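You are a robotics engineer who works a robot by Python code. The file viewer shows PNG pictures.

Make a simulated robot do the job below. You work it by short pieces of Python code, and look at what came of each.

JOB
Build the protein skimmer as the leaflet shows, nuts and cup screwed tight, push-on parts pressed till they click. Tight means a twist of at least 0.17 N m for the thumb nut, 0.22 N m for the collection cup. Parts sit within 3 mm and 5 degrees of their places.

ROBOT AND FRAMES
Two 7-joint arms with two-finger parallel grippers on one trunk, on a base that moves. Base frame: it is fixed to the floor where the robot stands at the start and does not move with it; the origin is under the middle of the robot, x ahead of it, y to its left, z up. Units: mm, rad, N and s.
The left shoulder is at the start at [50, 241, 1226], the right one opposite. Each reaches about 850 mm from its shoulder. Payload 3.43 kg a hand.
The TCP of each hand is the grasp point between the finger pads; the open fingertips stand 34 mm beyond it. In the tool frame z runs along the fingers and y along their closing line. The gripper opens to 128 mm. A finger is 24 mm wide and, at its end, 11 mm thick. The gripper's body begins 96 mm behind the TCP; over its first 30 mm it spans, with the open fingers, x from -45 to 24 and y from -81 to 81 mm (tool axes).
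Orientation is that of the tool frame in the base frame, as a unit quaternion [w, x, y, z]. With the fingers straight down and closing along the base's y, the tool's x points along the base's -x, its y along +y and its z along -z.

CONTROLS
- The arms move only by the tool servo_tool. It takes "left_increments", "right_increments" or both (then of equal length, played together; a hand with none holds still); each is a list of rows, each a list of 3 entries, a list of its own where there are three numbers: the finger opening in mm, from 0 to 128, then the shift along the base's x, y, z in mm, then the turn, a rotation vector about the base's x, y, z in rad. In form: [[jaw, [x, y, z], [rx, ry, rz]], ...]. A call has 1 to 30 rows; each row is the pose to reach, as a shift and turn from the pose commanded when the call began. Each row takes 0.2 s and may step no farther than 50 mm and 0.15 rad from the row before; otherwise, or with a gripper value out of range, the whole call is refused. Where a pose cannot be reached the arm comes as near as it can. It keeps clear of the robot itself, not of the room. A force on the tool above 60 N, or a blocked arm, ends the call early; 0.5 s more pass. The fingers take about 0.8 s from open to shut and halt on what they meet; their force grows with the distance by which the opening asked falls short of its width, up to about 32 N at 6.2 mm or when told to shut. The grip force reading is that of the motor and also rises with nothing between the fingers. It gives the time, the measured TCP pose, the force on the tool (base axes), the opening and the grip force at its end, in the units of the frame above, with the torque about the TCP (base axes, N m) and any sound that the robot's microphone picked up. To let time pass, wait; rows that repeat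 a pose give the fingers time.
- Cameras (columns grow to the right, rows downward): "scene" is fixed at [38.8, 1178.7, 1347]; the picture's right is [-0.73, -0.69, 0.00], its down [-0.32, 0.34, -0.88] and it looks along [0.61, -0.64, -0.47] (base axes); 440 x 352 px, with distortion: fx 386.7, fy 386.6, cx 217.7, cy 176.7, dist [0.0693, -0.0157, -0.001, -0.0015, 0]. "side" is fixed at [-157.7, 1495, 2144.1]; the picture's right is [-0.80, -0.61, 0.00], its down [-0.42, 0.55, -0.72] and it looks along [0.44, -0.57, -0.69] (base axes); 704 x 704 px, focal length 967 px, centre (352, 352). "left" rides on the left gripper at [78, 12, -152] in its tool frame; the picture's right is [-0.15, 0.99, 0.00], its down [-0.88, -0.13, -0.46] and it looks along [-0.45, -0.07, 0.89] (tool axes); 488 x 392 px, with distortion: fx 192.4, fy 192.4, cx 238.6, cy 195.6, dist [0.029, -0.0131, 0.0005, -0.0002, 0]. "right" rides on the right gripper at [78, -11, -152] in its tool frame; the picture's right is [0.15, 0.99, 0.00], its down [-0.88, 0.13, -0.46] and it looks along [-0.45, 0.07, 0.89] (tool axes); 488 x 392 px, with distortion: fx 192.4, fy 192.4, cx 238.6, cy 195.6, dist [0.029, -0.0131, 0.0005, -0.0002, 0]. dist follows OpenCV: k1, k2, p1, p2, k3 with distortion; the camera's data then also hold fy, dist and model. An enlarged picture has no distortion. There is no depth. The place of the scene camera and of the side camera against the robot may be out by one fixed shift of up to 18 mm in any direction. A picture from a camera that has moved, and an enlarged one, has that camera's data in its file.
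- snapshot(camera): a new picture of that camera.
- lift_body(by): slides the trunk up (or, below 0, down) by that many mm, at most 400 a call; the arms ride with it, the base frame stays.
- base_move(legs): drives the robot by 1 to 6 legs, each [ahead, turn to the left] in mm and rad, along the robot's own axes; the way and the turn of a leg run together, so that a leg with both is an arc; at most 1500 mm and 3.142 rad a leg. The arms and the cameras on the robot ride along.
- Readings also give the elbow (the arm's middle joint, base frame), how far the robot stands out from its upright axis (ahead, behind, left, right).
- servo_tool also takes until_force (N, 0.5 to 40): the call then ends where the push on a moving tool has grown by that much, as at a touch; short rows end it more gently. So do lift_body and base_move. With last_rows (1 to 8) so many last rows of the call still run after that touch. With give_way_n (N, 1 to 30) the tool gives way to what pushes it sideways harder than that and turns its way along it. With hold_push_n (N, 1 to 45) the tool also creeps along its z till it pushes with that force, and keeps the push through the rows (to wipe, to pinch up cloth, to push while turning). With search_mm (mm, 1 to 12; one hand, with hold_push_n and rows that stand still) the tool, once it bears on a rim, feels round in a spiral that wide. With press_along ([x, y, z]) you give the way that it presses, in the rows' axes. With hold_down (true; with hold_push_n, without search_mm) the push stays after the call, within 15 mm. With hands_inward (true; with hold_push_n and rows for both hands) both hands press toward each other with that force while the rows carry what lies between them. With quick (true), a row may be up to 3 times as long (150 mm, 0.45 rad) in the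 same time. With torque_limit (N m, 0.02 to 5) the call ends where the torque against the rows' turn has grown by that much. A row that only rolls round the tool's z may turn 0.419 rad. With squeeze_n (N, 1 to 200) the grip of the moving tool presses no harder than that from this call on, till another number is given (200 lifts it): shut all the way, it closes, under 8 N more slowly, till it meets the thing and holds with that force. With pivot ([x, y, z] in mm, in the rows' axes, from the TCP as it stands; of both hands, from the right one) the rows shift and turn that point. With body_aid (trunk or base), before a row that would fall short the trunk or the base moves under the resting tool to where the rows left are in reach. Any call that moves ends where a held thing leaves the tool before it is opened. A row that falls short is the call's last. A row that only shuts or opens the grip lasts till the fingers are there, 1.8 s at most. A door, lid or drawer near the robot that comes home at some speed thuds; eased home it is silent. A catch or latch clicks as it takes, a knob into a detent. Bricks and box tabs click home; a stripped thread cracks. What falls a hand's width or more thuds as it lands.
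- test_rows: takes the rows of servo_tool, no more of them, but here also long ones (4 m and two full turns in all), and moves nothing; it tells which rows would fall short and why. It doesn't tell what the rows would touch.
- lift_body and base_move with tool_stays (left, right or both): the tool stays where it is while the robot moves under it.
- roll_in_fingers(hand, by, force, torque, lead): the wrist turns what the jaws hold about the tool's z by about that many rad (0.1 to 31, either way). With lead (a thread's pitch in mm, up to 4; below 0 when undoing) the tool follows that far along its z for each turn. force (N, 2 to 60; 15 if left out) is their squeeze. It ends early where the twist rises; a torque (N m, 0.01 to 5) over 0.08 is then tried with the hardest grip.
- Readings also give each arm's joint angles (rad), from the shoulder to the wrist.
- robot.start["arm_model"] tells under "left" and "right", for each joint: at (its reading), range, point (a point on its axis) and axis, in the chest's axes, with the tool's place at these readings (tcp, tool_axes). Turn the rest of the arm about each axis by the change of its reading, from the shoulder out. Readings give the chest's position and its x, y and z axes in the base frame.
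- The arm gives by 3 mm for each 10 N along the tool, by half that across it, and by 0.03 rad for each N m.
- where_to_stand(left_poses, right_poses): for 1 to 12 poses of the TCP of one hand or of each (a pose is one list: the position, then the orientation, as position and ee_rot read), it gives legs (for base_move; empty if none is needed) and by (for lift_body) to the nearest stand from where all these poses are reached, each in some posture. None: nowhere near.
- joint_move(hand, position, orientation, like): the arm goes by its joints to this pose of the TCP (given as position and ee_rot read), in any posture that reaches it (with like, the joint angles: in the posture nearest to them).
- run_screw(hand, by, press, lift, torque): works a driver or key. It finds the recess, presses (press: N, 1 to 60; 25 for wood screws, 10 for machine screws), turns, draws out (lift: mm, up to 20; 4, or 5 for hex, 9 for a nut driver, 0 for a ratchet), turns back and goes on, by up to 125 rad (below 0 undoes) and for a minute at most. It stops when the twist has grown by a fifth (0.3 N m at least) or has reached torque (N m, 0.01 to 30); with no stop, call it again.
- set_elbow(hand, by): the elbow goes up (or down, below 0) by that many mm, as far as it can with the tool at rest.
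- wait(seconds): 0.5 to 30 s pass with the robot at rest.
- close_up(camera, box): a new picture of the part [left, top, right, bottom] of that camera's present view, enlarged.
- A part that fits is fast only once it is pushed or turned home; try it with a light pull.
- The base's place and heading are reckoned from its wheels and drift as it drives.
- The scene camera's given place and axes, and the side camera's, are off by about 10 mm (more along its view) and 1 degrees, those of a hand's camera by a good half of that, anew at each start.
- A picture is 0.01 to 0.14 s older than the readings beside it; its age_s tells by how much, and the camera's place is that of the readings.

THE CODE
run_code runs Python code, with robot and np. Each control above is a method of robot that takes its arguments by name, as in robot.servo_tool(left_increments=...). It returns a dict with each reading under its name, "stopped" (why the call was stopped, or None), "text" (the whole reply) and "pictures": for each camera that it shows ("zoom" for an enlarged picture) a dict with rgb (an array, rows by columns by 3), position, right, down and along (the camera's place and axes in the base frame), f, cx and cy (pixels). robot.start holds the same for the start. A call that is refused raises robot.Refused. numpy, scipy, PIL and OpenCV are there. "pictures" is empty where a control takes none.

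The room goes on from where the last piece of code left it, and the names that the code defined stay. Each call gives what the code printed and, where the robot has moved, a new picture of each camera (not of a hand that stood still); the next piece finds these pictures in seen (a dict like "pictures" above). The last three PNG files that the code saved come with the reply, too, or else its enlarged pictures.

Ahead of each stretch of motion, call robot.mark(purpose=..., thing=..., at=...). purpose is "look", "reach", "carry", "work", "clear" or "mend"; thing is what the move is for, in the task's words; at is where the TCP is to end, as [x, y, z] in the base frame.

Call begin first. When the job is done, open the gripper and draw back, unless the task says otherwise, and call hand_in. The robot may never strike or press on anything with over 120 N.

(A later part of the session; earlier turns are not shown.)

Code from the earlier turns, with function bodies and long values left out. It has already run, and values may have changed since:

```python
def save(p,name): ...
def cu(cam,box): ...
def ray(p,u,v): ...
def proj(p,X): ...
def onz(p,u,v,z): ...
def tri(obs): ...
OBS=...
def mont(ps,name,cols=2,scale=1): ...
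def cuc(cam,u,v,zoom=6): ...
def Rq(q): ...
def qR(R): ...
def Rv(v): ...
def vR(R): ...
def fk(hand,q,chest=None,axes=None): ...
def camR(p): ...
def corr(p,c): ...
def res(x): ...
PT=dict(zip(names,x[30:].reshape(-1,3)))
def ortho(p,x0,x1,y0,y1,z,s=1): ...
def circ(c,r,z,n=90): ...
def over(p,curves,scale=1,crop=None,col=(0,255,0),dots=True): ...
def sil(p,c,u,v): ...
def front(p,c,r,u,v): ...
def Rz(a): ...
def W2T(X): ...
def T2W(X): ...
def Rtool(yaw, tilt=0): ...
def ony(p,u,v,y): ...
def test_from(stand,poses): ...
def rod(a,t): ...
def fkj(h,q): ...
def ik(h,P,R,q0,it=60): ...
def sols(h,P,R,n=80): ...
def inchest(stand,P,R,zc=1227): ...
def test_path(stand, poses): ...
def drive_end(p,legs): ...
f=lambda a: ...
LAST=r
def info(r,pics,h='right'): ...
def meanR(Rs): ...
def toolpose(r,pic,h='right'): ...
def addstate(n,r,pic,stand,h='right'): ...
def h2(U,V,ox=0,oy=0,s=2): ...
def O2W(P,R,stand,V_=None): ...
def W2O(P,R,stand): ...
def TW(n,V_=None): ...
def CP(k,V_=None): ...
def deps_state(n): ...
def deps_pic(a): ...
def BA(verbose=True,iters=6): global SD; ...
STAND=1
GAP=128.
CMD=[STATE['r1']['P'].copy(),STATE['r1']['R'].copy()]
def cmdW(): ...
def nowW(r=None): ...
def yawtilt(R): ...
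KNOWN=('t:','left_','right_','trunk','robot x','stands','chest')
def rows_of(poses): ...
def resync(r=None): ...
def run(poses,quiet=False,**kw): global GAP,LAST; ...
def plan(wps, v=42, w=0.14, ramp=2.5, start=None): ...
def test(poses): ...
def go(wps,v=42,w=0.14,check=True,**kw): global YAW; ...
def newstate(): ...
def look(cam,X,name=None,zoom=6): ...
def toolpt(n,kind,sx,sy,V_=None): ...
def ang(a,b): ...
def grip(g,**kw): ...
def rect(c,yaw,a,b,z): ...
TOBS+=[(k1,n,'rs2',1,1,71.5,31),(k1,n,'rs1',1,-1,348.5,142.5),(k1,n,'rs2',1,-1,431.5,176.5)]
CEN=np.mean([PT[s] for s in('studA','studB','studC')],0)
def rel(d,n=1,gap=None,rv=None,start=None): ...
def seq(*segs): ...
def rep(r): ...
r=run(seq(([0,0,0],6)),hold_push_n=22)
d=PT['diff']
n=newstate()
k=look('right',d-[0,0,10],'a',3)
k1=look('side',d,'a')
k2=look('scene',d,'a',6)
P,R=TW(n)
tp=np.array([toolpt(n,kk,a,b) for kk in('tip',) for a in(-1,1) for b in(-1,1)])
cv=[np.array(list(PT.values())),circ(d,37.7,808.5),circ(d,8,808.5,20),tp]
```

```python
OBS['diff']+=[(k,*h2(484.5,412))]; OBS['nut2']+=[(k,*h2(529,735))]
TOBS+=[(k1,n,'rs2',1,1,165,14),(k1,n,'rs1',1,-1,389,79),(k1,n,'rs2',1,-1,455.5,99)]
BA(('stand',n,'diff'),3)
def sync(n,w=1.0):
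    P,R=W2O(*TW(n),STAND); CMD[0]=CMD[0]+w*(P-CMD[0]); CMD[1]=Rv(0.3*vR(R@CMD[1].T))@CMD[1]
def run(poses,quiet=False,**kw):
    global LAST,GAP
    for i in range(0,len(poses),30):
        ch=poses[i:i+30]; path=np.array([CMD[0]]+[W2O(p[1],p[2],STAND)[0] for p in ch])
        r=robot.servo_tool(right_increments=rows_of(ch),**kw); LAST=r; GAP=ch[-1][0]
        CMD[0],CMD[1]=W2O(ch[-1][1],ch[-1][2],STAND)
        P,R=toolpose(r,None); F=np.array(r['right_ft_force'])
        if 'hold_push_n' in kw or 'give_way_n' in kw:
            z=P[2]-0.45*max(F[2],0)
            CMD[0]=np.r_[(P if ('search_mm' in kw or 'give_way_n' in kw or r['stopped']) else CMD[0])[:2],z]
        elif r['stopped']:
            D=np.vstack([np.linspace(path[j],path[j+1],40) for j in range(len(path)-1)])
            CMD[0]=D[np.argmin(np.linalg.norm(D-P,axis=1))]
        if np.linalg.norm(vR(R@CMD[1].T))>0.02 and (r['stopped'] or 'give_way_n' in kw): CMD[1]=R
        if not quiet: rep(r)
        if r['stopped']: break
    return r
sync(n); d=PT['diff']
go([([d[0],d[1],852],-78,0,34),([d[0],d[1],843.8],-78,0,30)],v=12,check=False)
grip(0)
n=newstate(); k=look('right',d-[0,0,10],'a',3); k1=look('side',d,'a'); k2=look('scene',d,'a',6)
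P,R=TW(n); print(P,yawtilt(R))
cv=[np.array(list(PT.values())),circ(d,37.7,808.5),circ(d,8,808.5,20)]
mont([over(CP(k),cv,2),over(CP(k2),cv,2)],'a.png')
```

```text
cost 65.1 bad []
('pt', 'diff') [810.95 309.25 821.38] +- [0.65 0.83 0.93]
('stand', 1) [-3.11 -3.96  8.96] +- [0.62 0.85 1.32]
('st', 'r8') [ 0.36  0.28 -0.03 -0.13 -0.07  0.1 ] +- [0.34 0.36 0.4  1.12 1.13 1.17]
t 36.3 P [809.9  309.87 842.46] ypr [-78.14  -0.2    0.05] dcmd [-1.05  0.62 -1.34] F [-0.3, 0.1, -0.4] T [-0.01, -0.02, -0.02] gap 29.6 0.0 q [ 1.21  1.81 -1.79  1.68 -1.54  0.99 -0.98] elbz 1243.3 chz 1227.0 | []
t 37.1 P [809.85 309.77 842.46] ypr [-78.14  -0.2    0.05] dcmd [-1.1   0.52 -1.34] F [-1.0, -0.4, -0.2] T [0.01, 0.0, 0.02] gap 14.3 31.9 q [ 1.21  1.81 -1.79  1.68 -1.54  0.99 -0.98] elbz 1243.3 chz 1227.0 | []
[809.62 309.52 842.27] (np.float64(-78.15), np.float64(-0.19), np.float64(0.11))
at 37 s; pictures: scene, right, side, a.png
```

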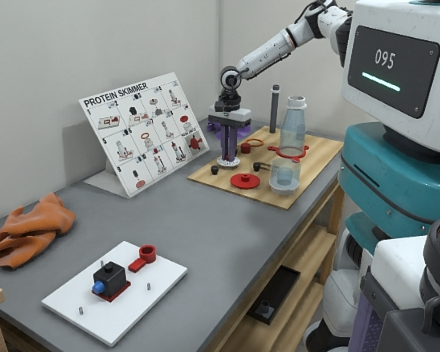

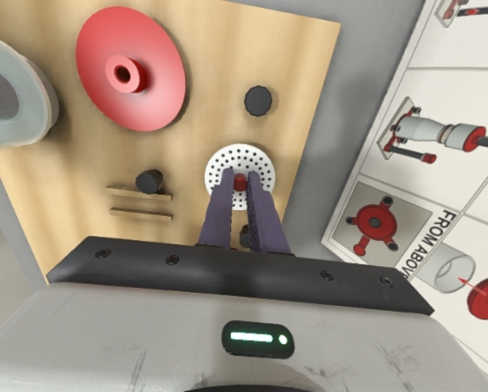

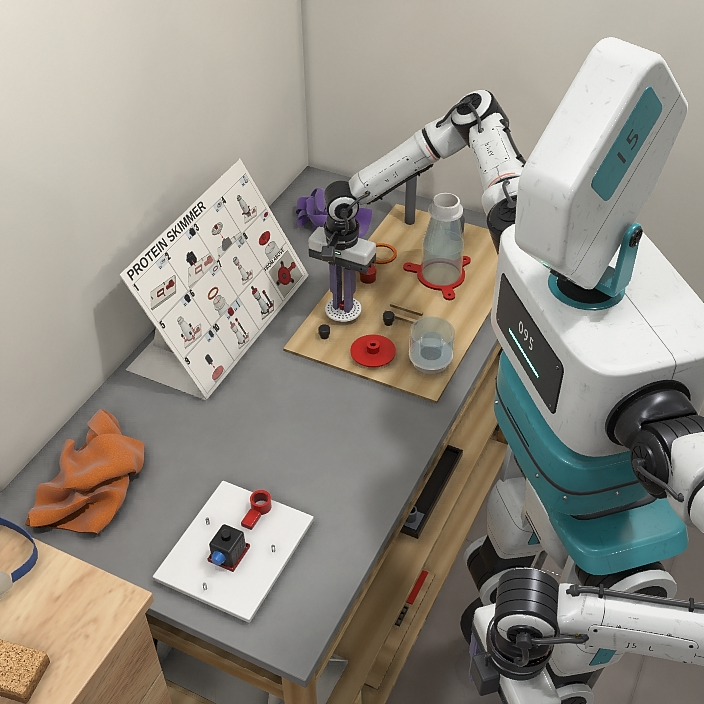

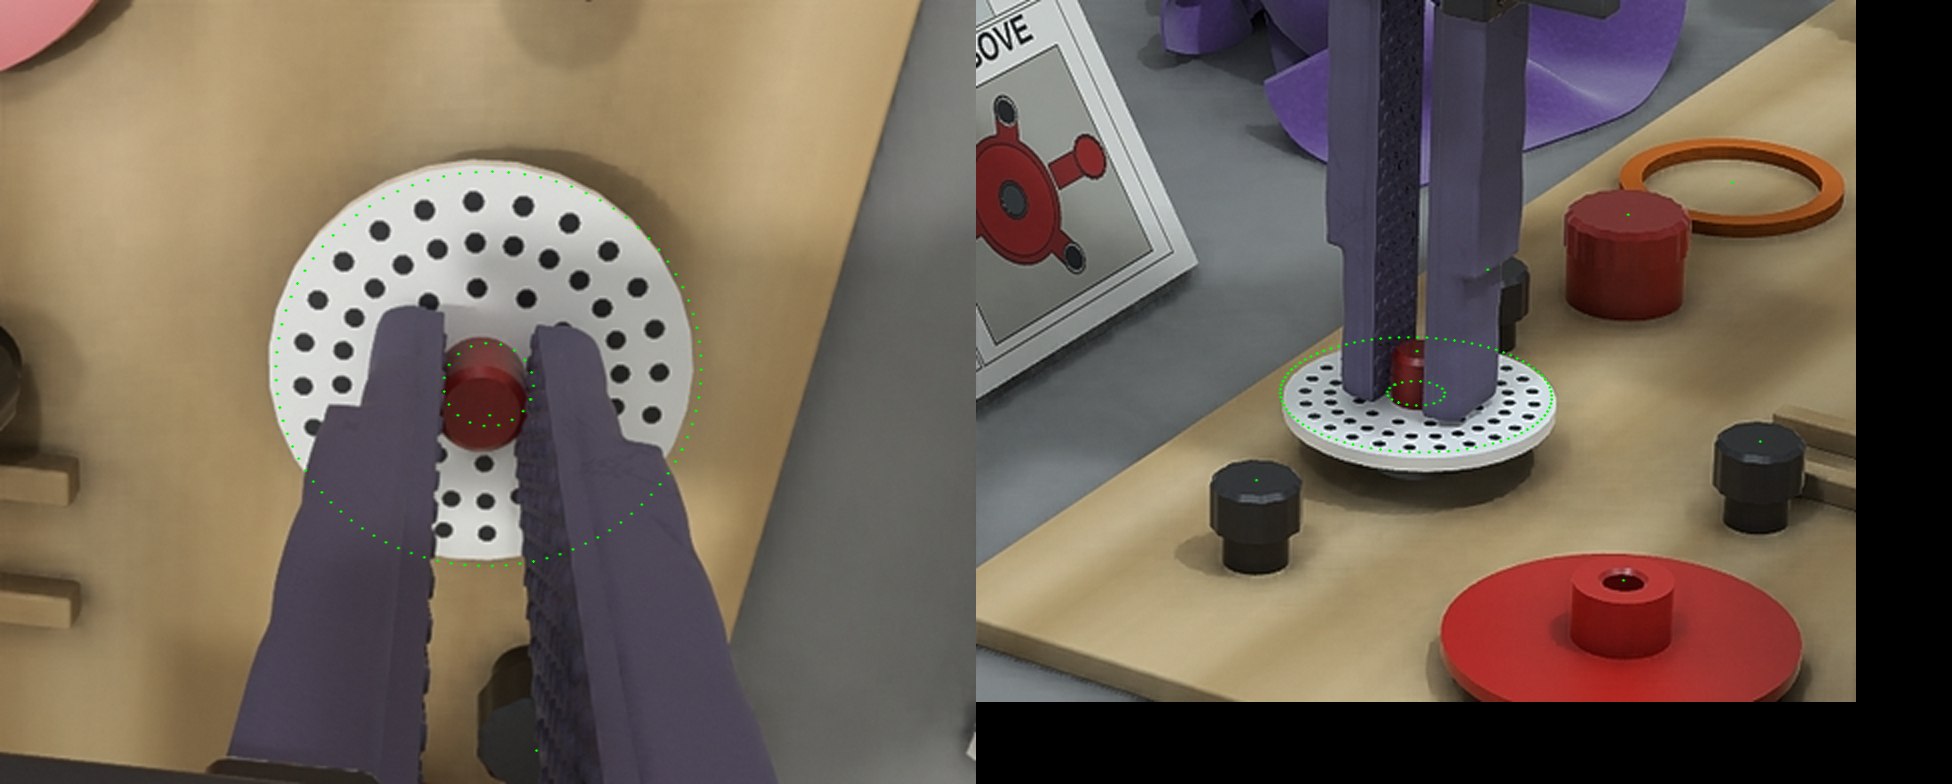

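```python
ka=look('side',[*CEN[:2],830],'p'); kb=look('scene',[*CEN[:2],830],'p',5)
mont([over(CP(ka),[np.array([*CEN[:2],853.6]),np.array(list(PT.values()))],1),over(CP(kb),[np.array([*CEN[:2],853.6]),np.array(list(PT.values()))],2)],'c.png')
sync(n,0.6)
robot.mark(purpose='carry',thing='diffuser plate',at=[float(CEN[0]),float(CEN[1]),896])
go([([d[0],d[1]+4,890],-78,0,0),([750,500,945],-78,0,0),([CEN[0]+10,CEN[1]-25,940],-78,0,0),([CEN[0]-.5,CEN[1],914],-78,0,0)],v=48)
n=newstate(); P,R=TW(n); print(P,yawtilt(R))
c=P+R@[0,0,34]; k=look('right',c,'a',2.2); k1=look('side',c-[0,0,20],'a'); k2=look('scene',c-[0,0,20],'a',5)
cv=[np.array(list(PT.values())),circ(CEN,37.7,c[2])]
mont([over(CP(k),cv,2)],'a.png',1); mont([over(CP(k1),cv,1),over(CP(k2),cv,2)],'b.png')
```

```text
t 40.9 P [586.84 898.51 912.94] ypr [-78.11  -0.14   0.03] dcmd [-1.18  0.15 -1.06] F [0.2, -0.5, -0.5] T [0.01, -0.07, 0.01] gap 14.3 32.5 q [ 1.4   0.14 -1.5   0.88 -1.73  1.5  -0.09] elbz 1173.4 chz 1226.4 | []
[586.45 898.48 913.08] (np.float64(-78.11), np.float64(-0.11), np.float64(0.06))
at 41 s; pictures: scene, right, side, c.png, a.png, b.png
```

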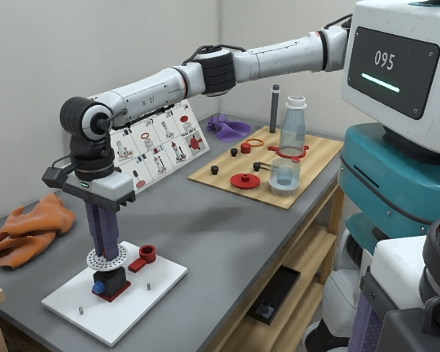

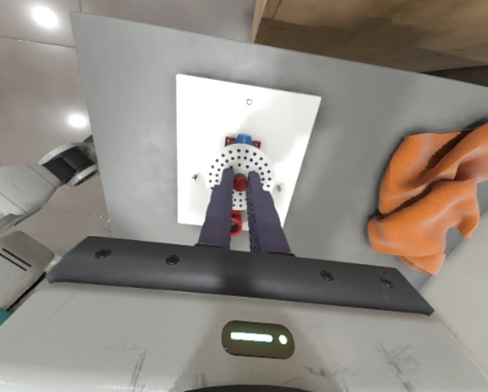

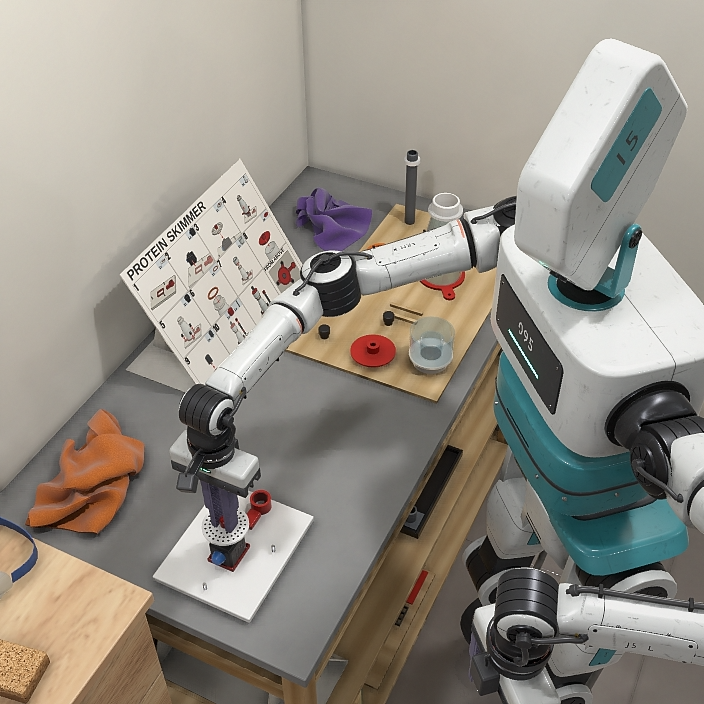

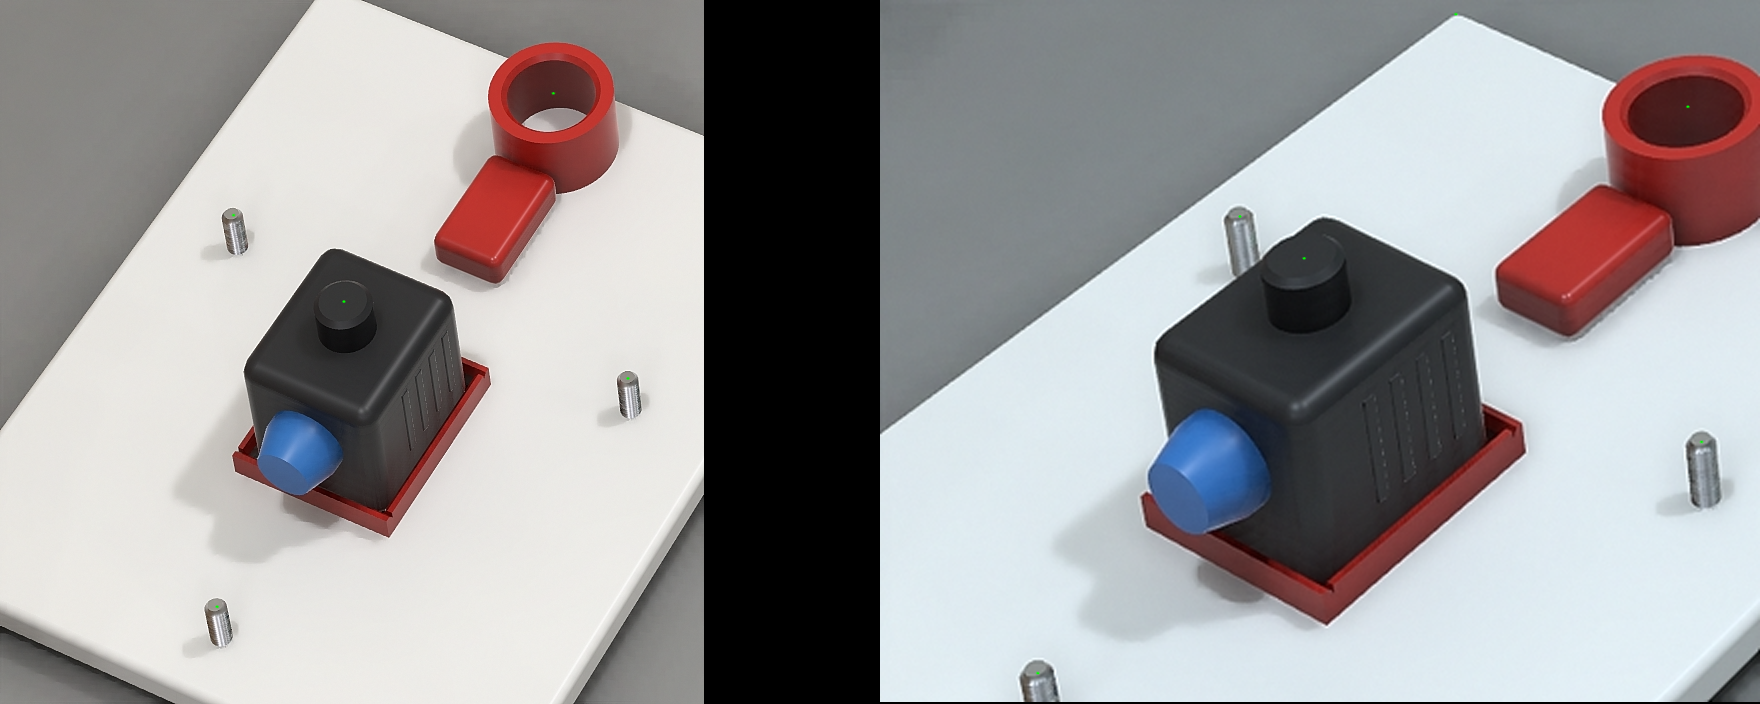

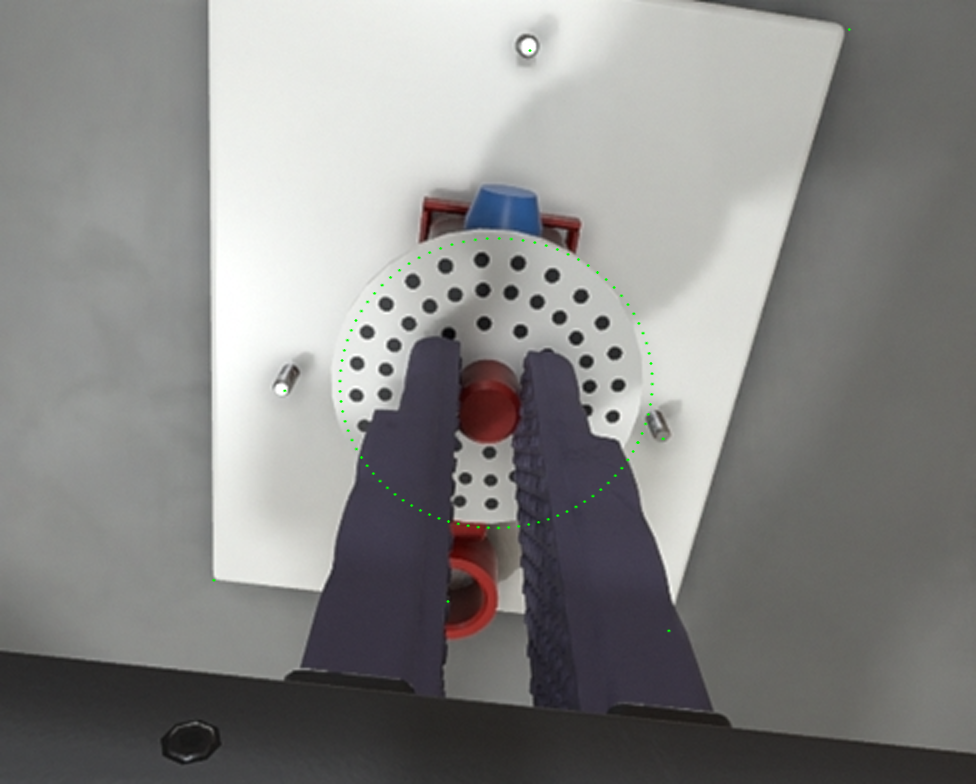

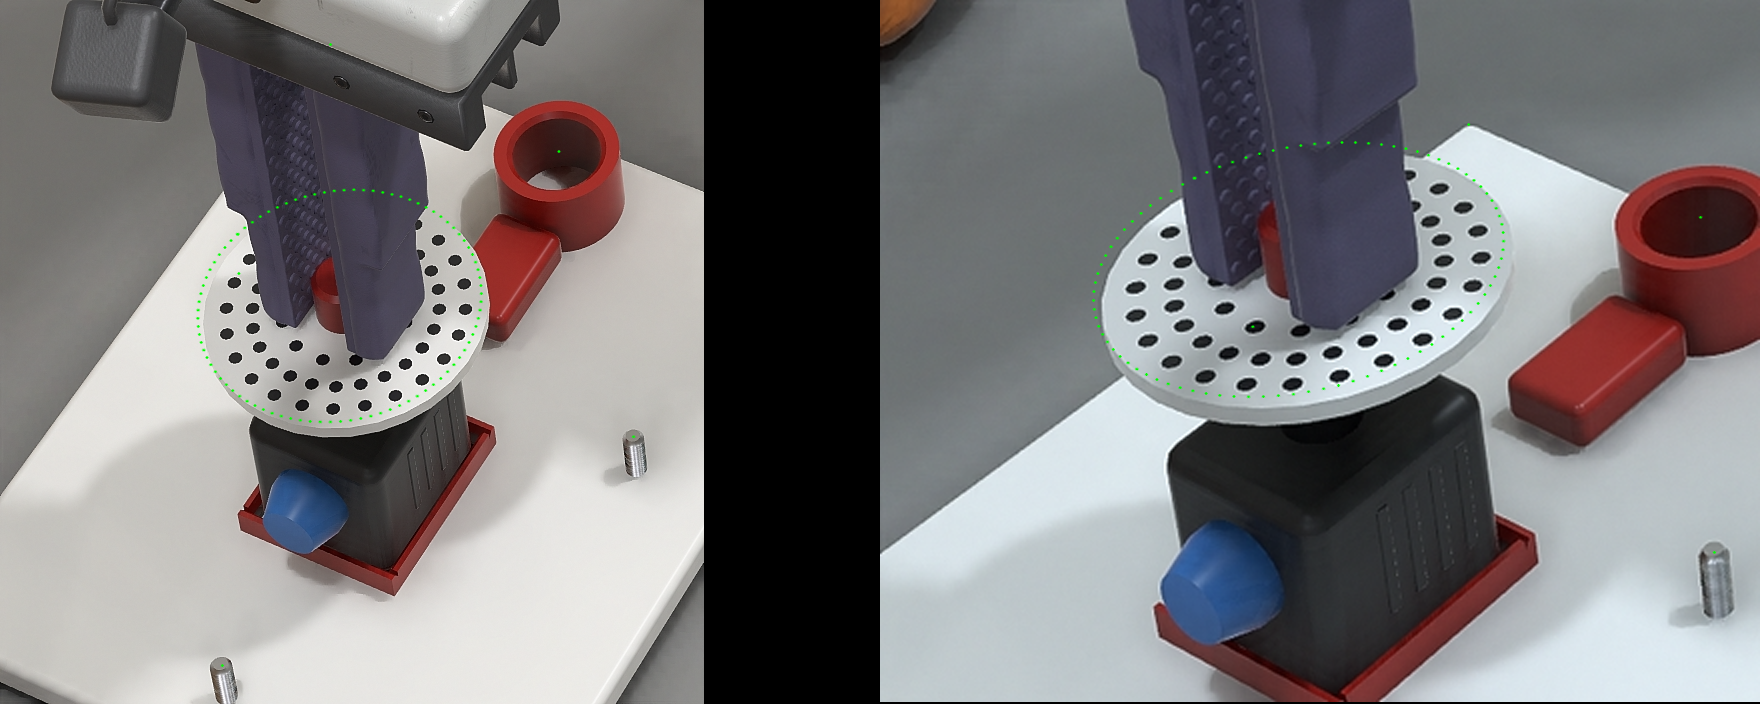

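```python
r=run(seq(([1.7,-0.5,-3],1),([0,0,-18],9)),until_force=6)
```

```text
t 43.5 P [589.08 898.08 897.23] ypr [-78.21  -0.17  -0.  ] dcmd [-0.65  0.22 -0.03] F [1.2, 1.3, 1.4] T [0.01, 0.06, 0.01] gap 14.3 32.3 q [ 1.37  0.13 -1.51  0.85 -1.74  1.47 -0.11] elbz 1167.1 chz 1226.3 | ['heard: snap', "stopped in row 10 (right hand): the force on the tool changed by as much as was asked; the commanded pose now lies on the row's line, as far along as the tool got"]
at 44 s; pictures: scene, right, side
```

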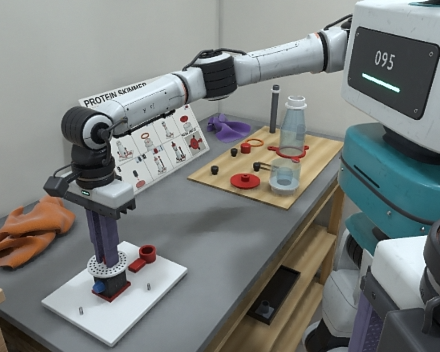

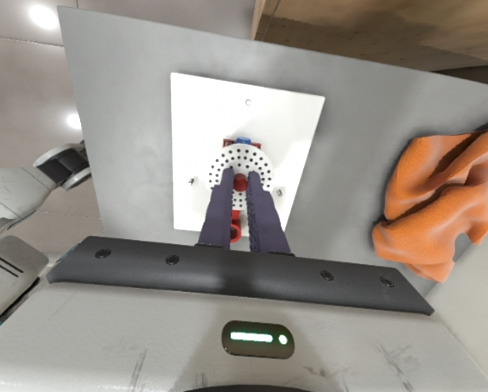

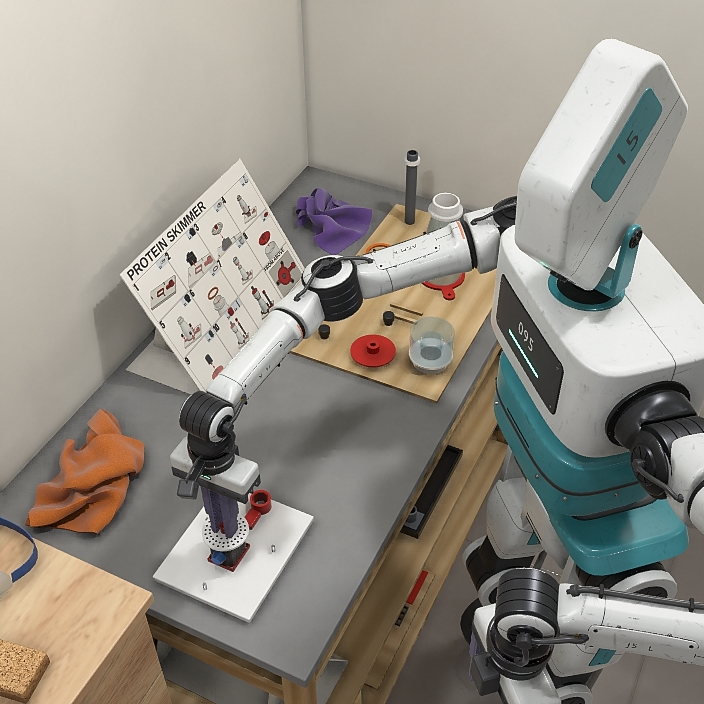

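```python
robot.mark(purpose='work',thing='diffuser plate',at=[float(CEN[0]),float(CEN[1]),896])
r=run(seq(([0,0,-7],3)))
n=newstate(); P,R=TW(n); print(P,yawtilt(R))
c=P+R@[0,0,34]; k1=look('side',c-[0,0,20],'a'); k2=look('scene',c-[0,0,20],'a',5)
cv=[np.array(list(PT.values())),circ(CEN,37.7,c[2])]
mont([over(CP(k1),cv,1),over(CP(k2),cv,2)],'b.png')
```

```text
t 44.4 P [588.87 898.19 896.99] ypr [-78.2   -0.21   0.11] dcmd [-0.86  0.34  6.73] F [0.5, -1.5, 12.5] T [-0.15, 0.06, 0.0] gap 14.3 32.0 q [ 1.37  0.13 -1.51  0.84 -1.74  1.47 -0.12] elbz 1166.6 chz 1225.9 | []
[588.72 898.42 896.87] (np.float64(-78.19), np.float64(-0.15), np.float64(0.13))
at 44 s; pictures: scene, side, b.png
```

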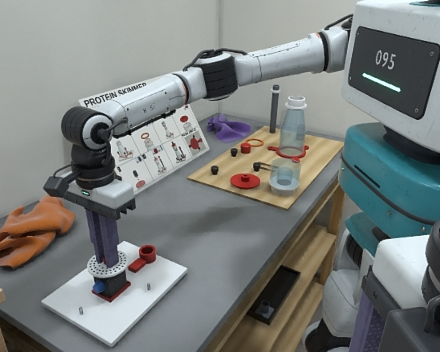

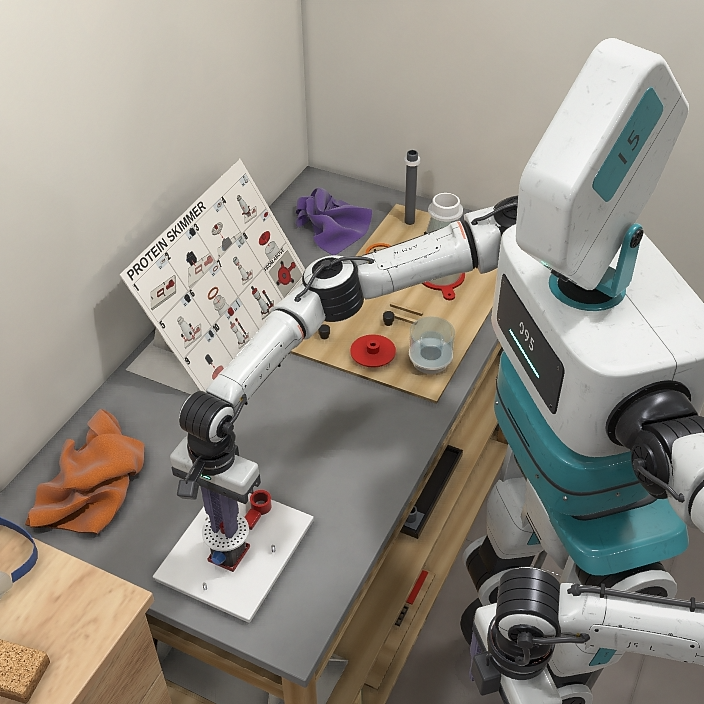

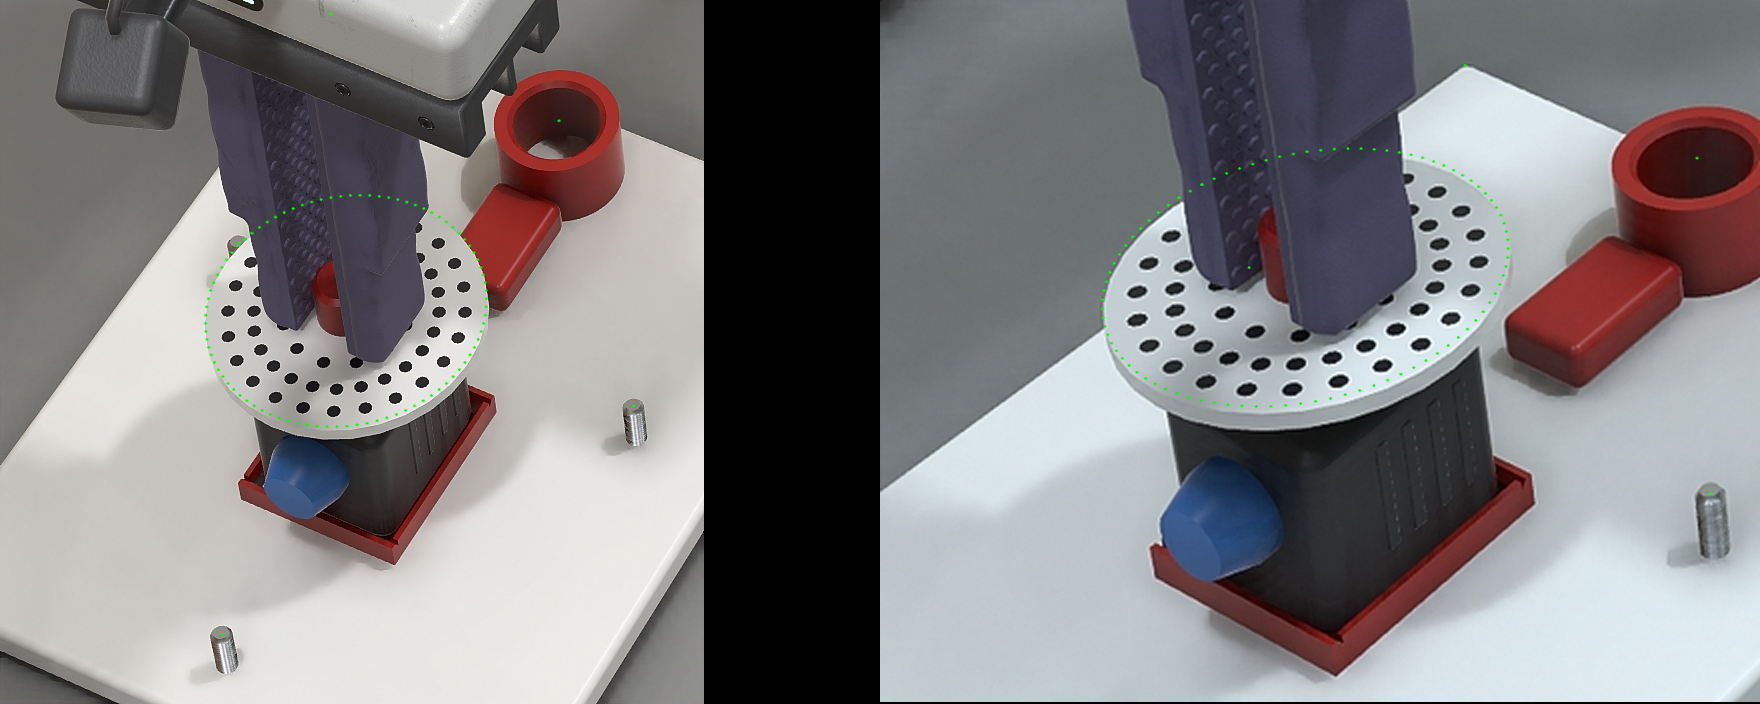

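```python
robot.mark(purpose='clear',thing='diffuser plate',at=[float(CEN[0]),float(CEN[1]),950])
run(seq(([0,0,6],1,0),([0,0,0.5],1,40),([0,0,0],2,40)))
BC=np.mean([PT[s] for s in('ear1','ear2','ear3')],0); BY=np.mean([ang(BC,PT['ear1']),ang(BC,PT['ear2'])+120,ang(BC,PT['ear3'])-120])
CEN=np.mean([PT[s] for s in('studA','studB','studC')],0); PYAW=np.mean([ang(CEN,PT['studA']),ang(CEN,PT['studB'])+120,ang(CEN,PT['studC'])+240]); print(BC,BY,CEN,PYAW)
robot.mark(purpose='reach',thing='skimmer body',at=[float(BC[0]),float(BC[1]),1000])
P=cmdW()[0]
go([([P[0],P[1]-3,940],-78,0,50),([745,520,1020],-112,0,80),([740,170,1045],-152,0,84),([BC[0],BC[1],1032],BY-180,0,84)],v=48)
n=newstate(); P,R=TW(n); print(P,yawtilt(R))
c=np.r_[BC[:2],985.5]; k=look('right',c-[0,0,60],'a',2.2); k1=look('side',c,'a'); k2=look('scene',c,'a',6)
cv=[np.array(list(PT.values())),circ(BC,28,984),circ(BC,36,964)]
mont([over(CP(k),cv,2)],'a.png',1); mont([over(CP(k1),cv,1),over(CP(k2),cv,2)],'b.png')
```

```text
t 45.7 P [589.1  897.89 896.64] ypr [-78.2   -0.19   0.09] dcmd [-0.63  0.04 -0.12] F [0.2, 0.0, -0.1] T [-0.01, 0.03, 0.03] gap 39.5 0.0 q [ 1.38  0.13 -1.51  0.85 -1.74  1.47 -0.11] elbz 1164.8 chz 1224.9 | []
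[719.22  75.55 794.46] 17.783351351951726 [588.51 898.31 809.32] 101.99228600652135
t 50.3 P [ 719.14   76.64 1031.47] ypr [-162.23   -0.22   -0.03] dcmd [-0.08  1.09 -0.53] F [-0.5, 0.0, -0.4] T [-0.02, 0.01, -0.01] gap 82.3 0.0 q [ 1.54  2.53 -1.45  1.72 -1.53  1.67 -0.17] elbz 1237.6 chz 1227.1 | []
[ 718.52   76.71 1031.95] (np.float64(-162.21), np.float64(-0.21), np.float64(0.01))
at 50 s; pictures: scene, right, side, a.png, b.png
```

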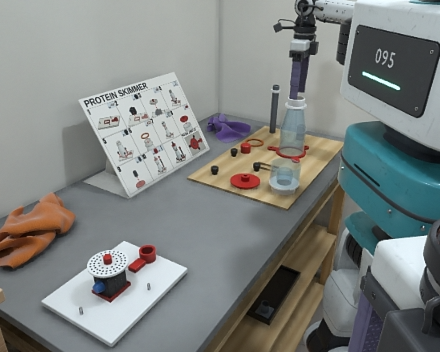

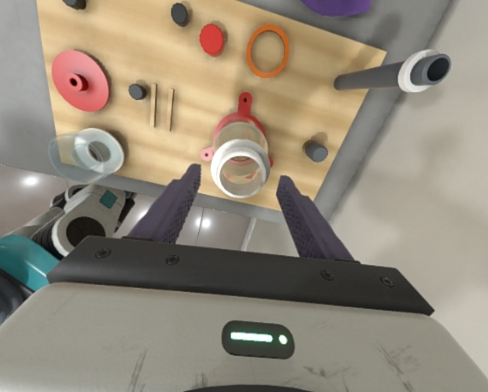

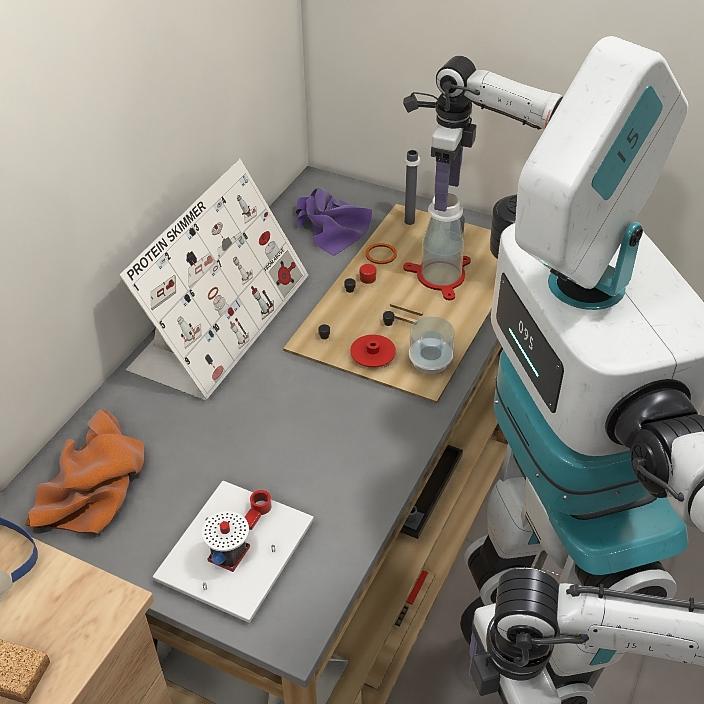

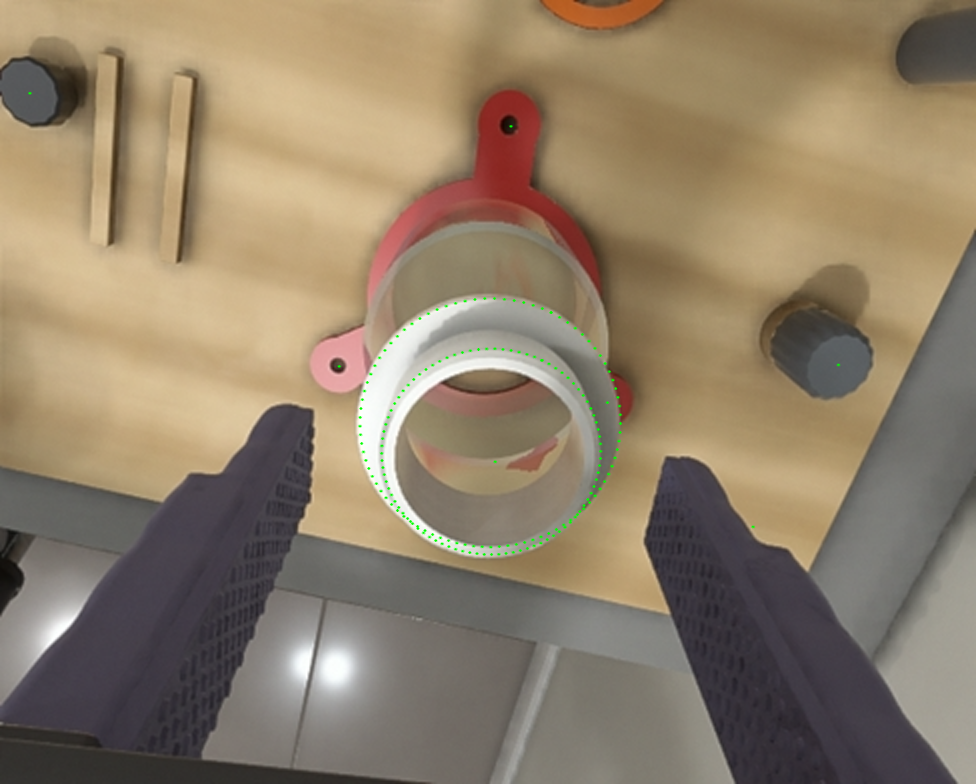

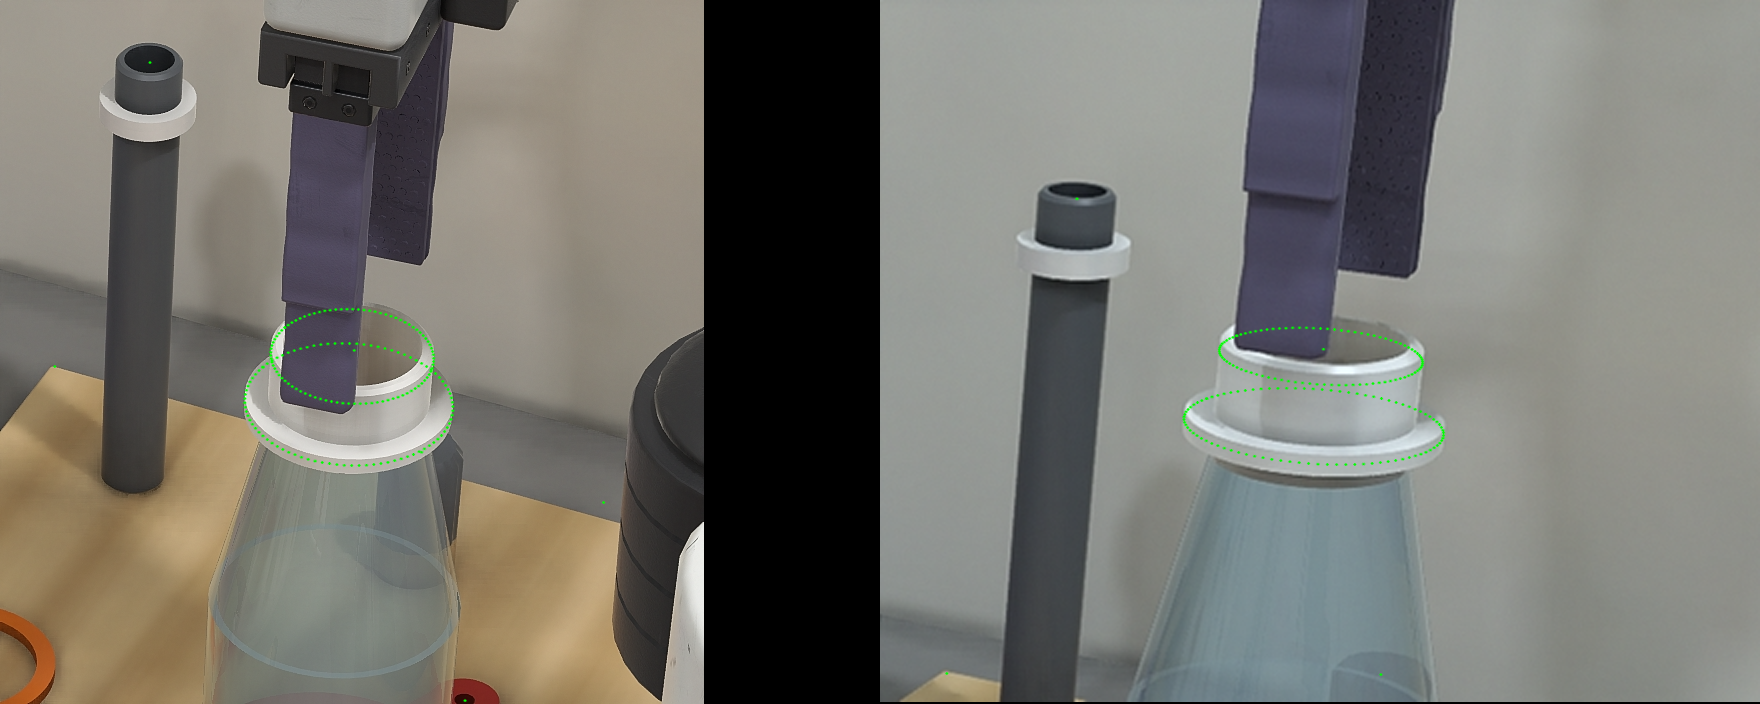

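```python
OBS['ear1']+=[(k,*h2(509,125))]; OBS['ear3']+=[(k,*h2(337.5,365.5))]; OBS['nut3']+=[(k,*h2(29,92))];OBS['sil']+=[(k,*h2(838,366))]
TOBS+=[(k1,n,'scr',1,-1,309.5,103),(k1,n,'scr',-1,-1,348.5,110)]
kp=look('right',PT['pipetop']-[0,0,20],'pipe',3.5); kr=look('right',PT['ring'],'ring',4); kc=look('right',PT['cup']-[0,0,20],'cup',4)
mont([over(CP(kp),[circ(PT['pipetop'],12,974),circ(PT['pipetop'],18,959)],2),over(CP(kr),[circ(PT['ring'],35.5,792.5),circ(PT['ring'],28.4,792.5)],2),over(CP(kc),[circ(PT['cup'],43.6,869),circ(PT['cup'],43.6,810)],2)],'c.png')
go([([BC[0]+.2,BC[1]-.5,1002],BY-180,0,76)],v=16,check=False)
grip(0)
n=newstate(); P,R=TW(n); print(P,yawtilt(R))
k=look('right',np.r_[BC[:2],850],'a',2.2); k1=look('side',BC,'a')
cv=[np.array(list(PT.values())),circ(BC,28,984),circ(BC,36,964)]
mont([over(CP(k),cv,2),over(CP(k1),cv,1)],'a.png')
```

```text
t 51.5 P [ 718.29   75.05 1001.7 ] ypr [-162.27   -0.13    0.11] dcmd [-1.13 -0.   -0.3 ] F [0.0, -0.4, -1.0] T [0.02, -0.01, -0.01] gap 75.9 0.0 q [ 1.57  2.53 -1.54  1.72 -1.57  1.6  -0.17] elbz 1230.0 chz 1227.1 | []
t 52.8 P [ 718.25   74.99 1001.68] ypr [-162.27   -0.2     0.06] dcmd [-1.17 -0.06 -0.32] F [0.5, 0.0, -0.2] T [0.03, -0.1, 0.01] gap 54.9 32.1 q [ 1.57  2.53 -1.54  1.72 -1.57  1.6  -0.17] elbz 1230.0 chz 1227.1 | []
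[ 717.79   74.93 1002.28] (np.float64(-162.26), np.float64(-0.18), np.float64(0.11))
at 53 s; pictures: scene, right, side, c.png, a.png
```

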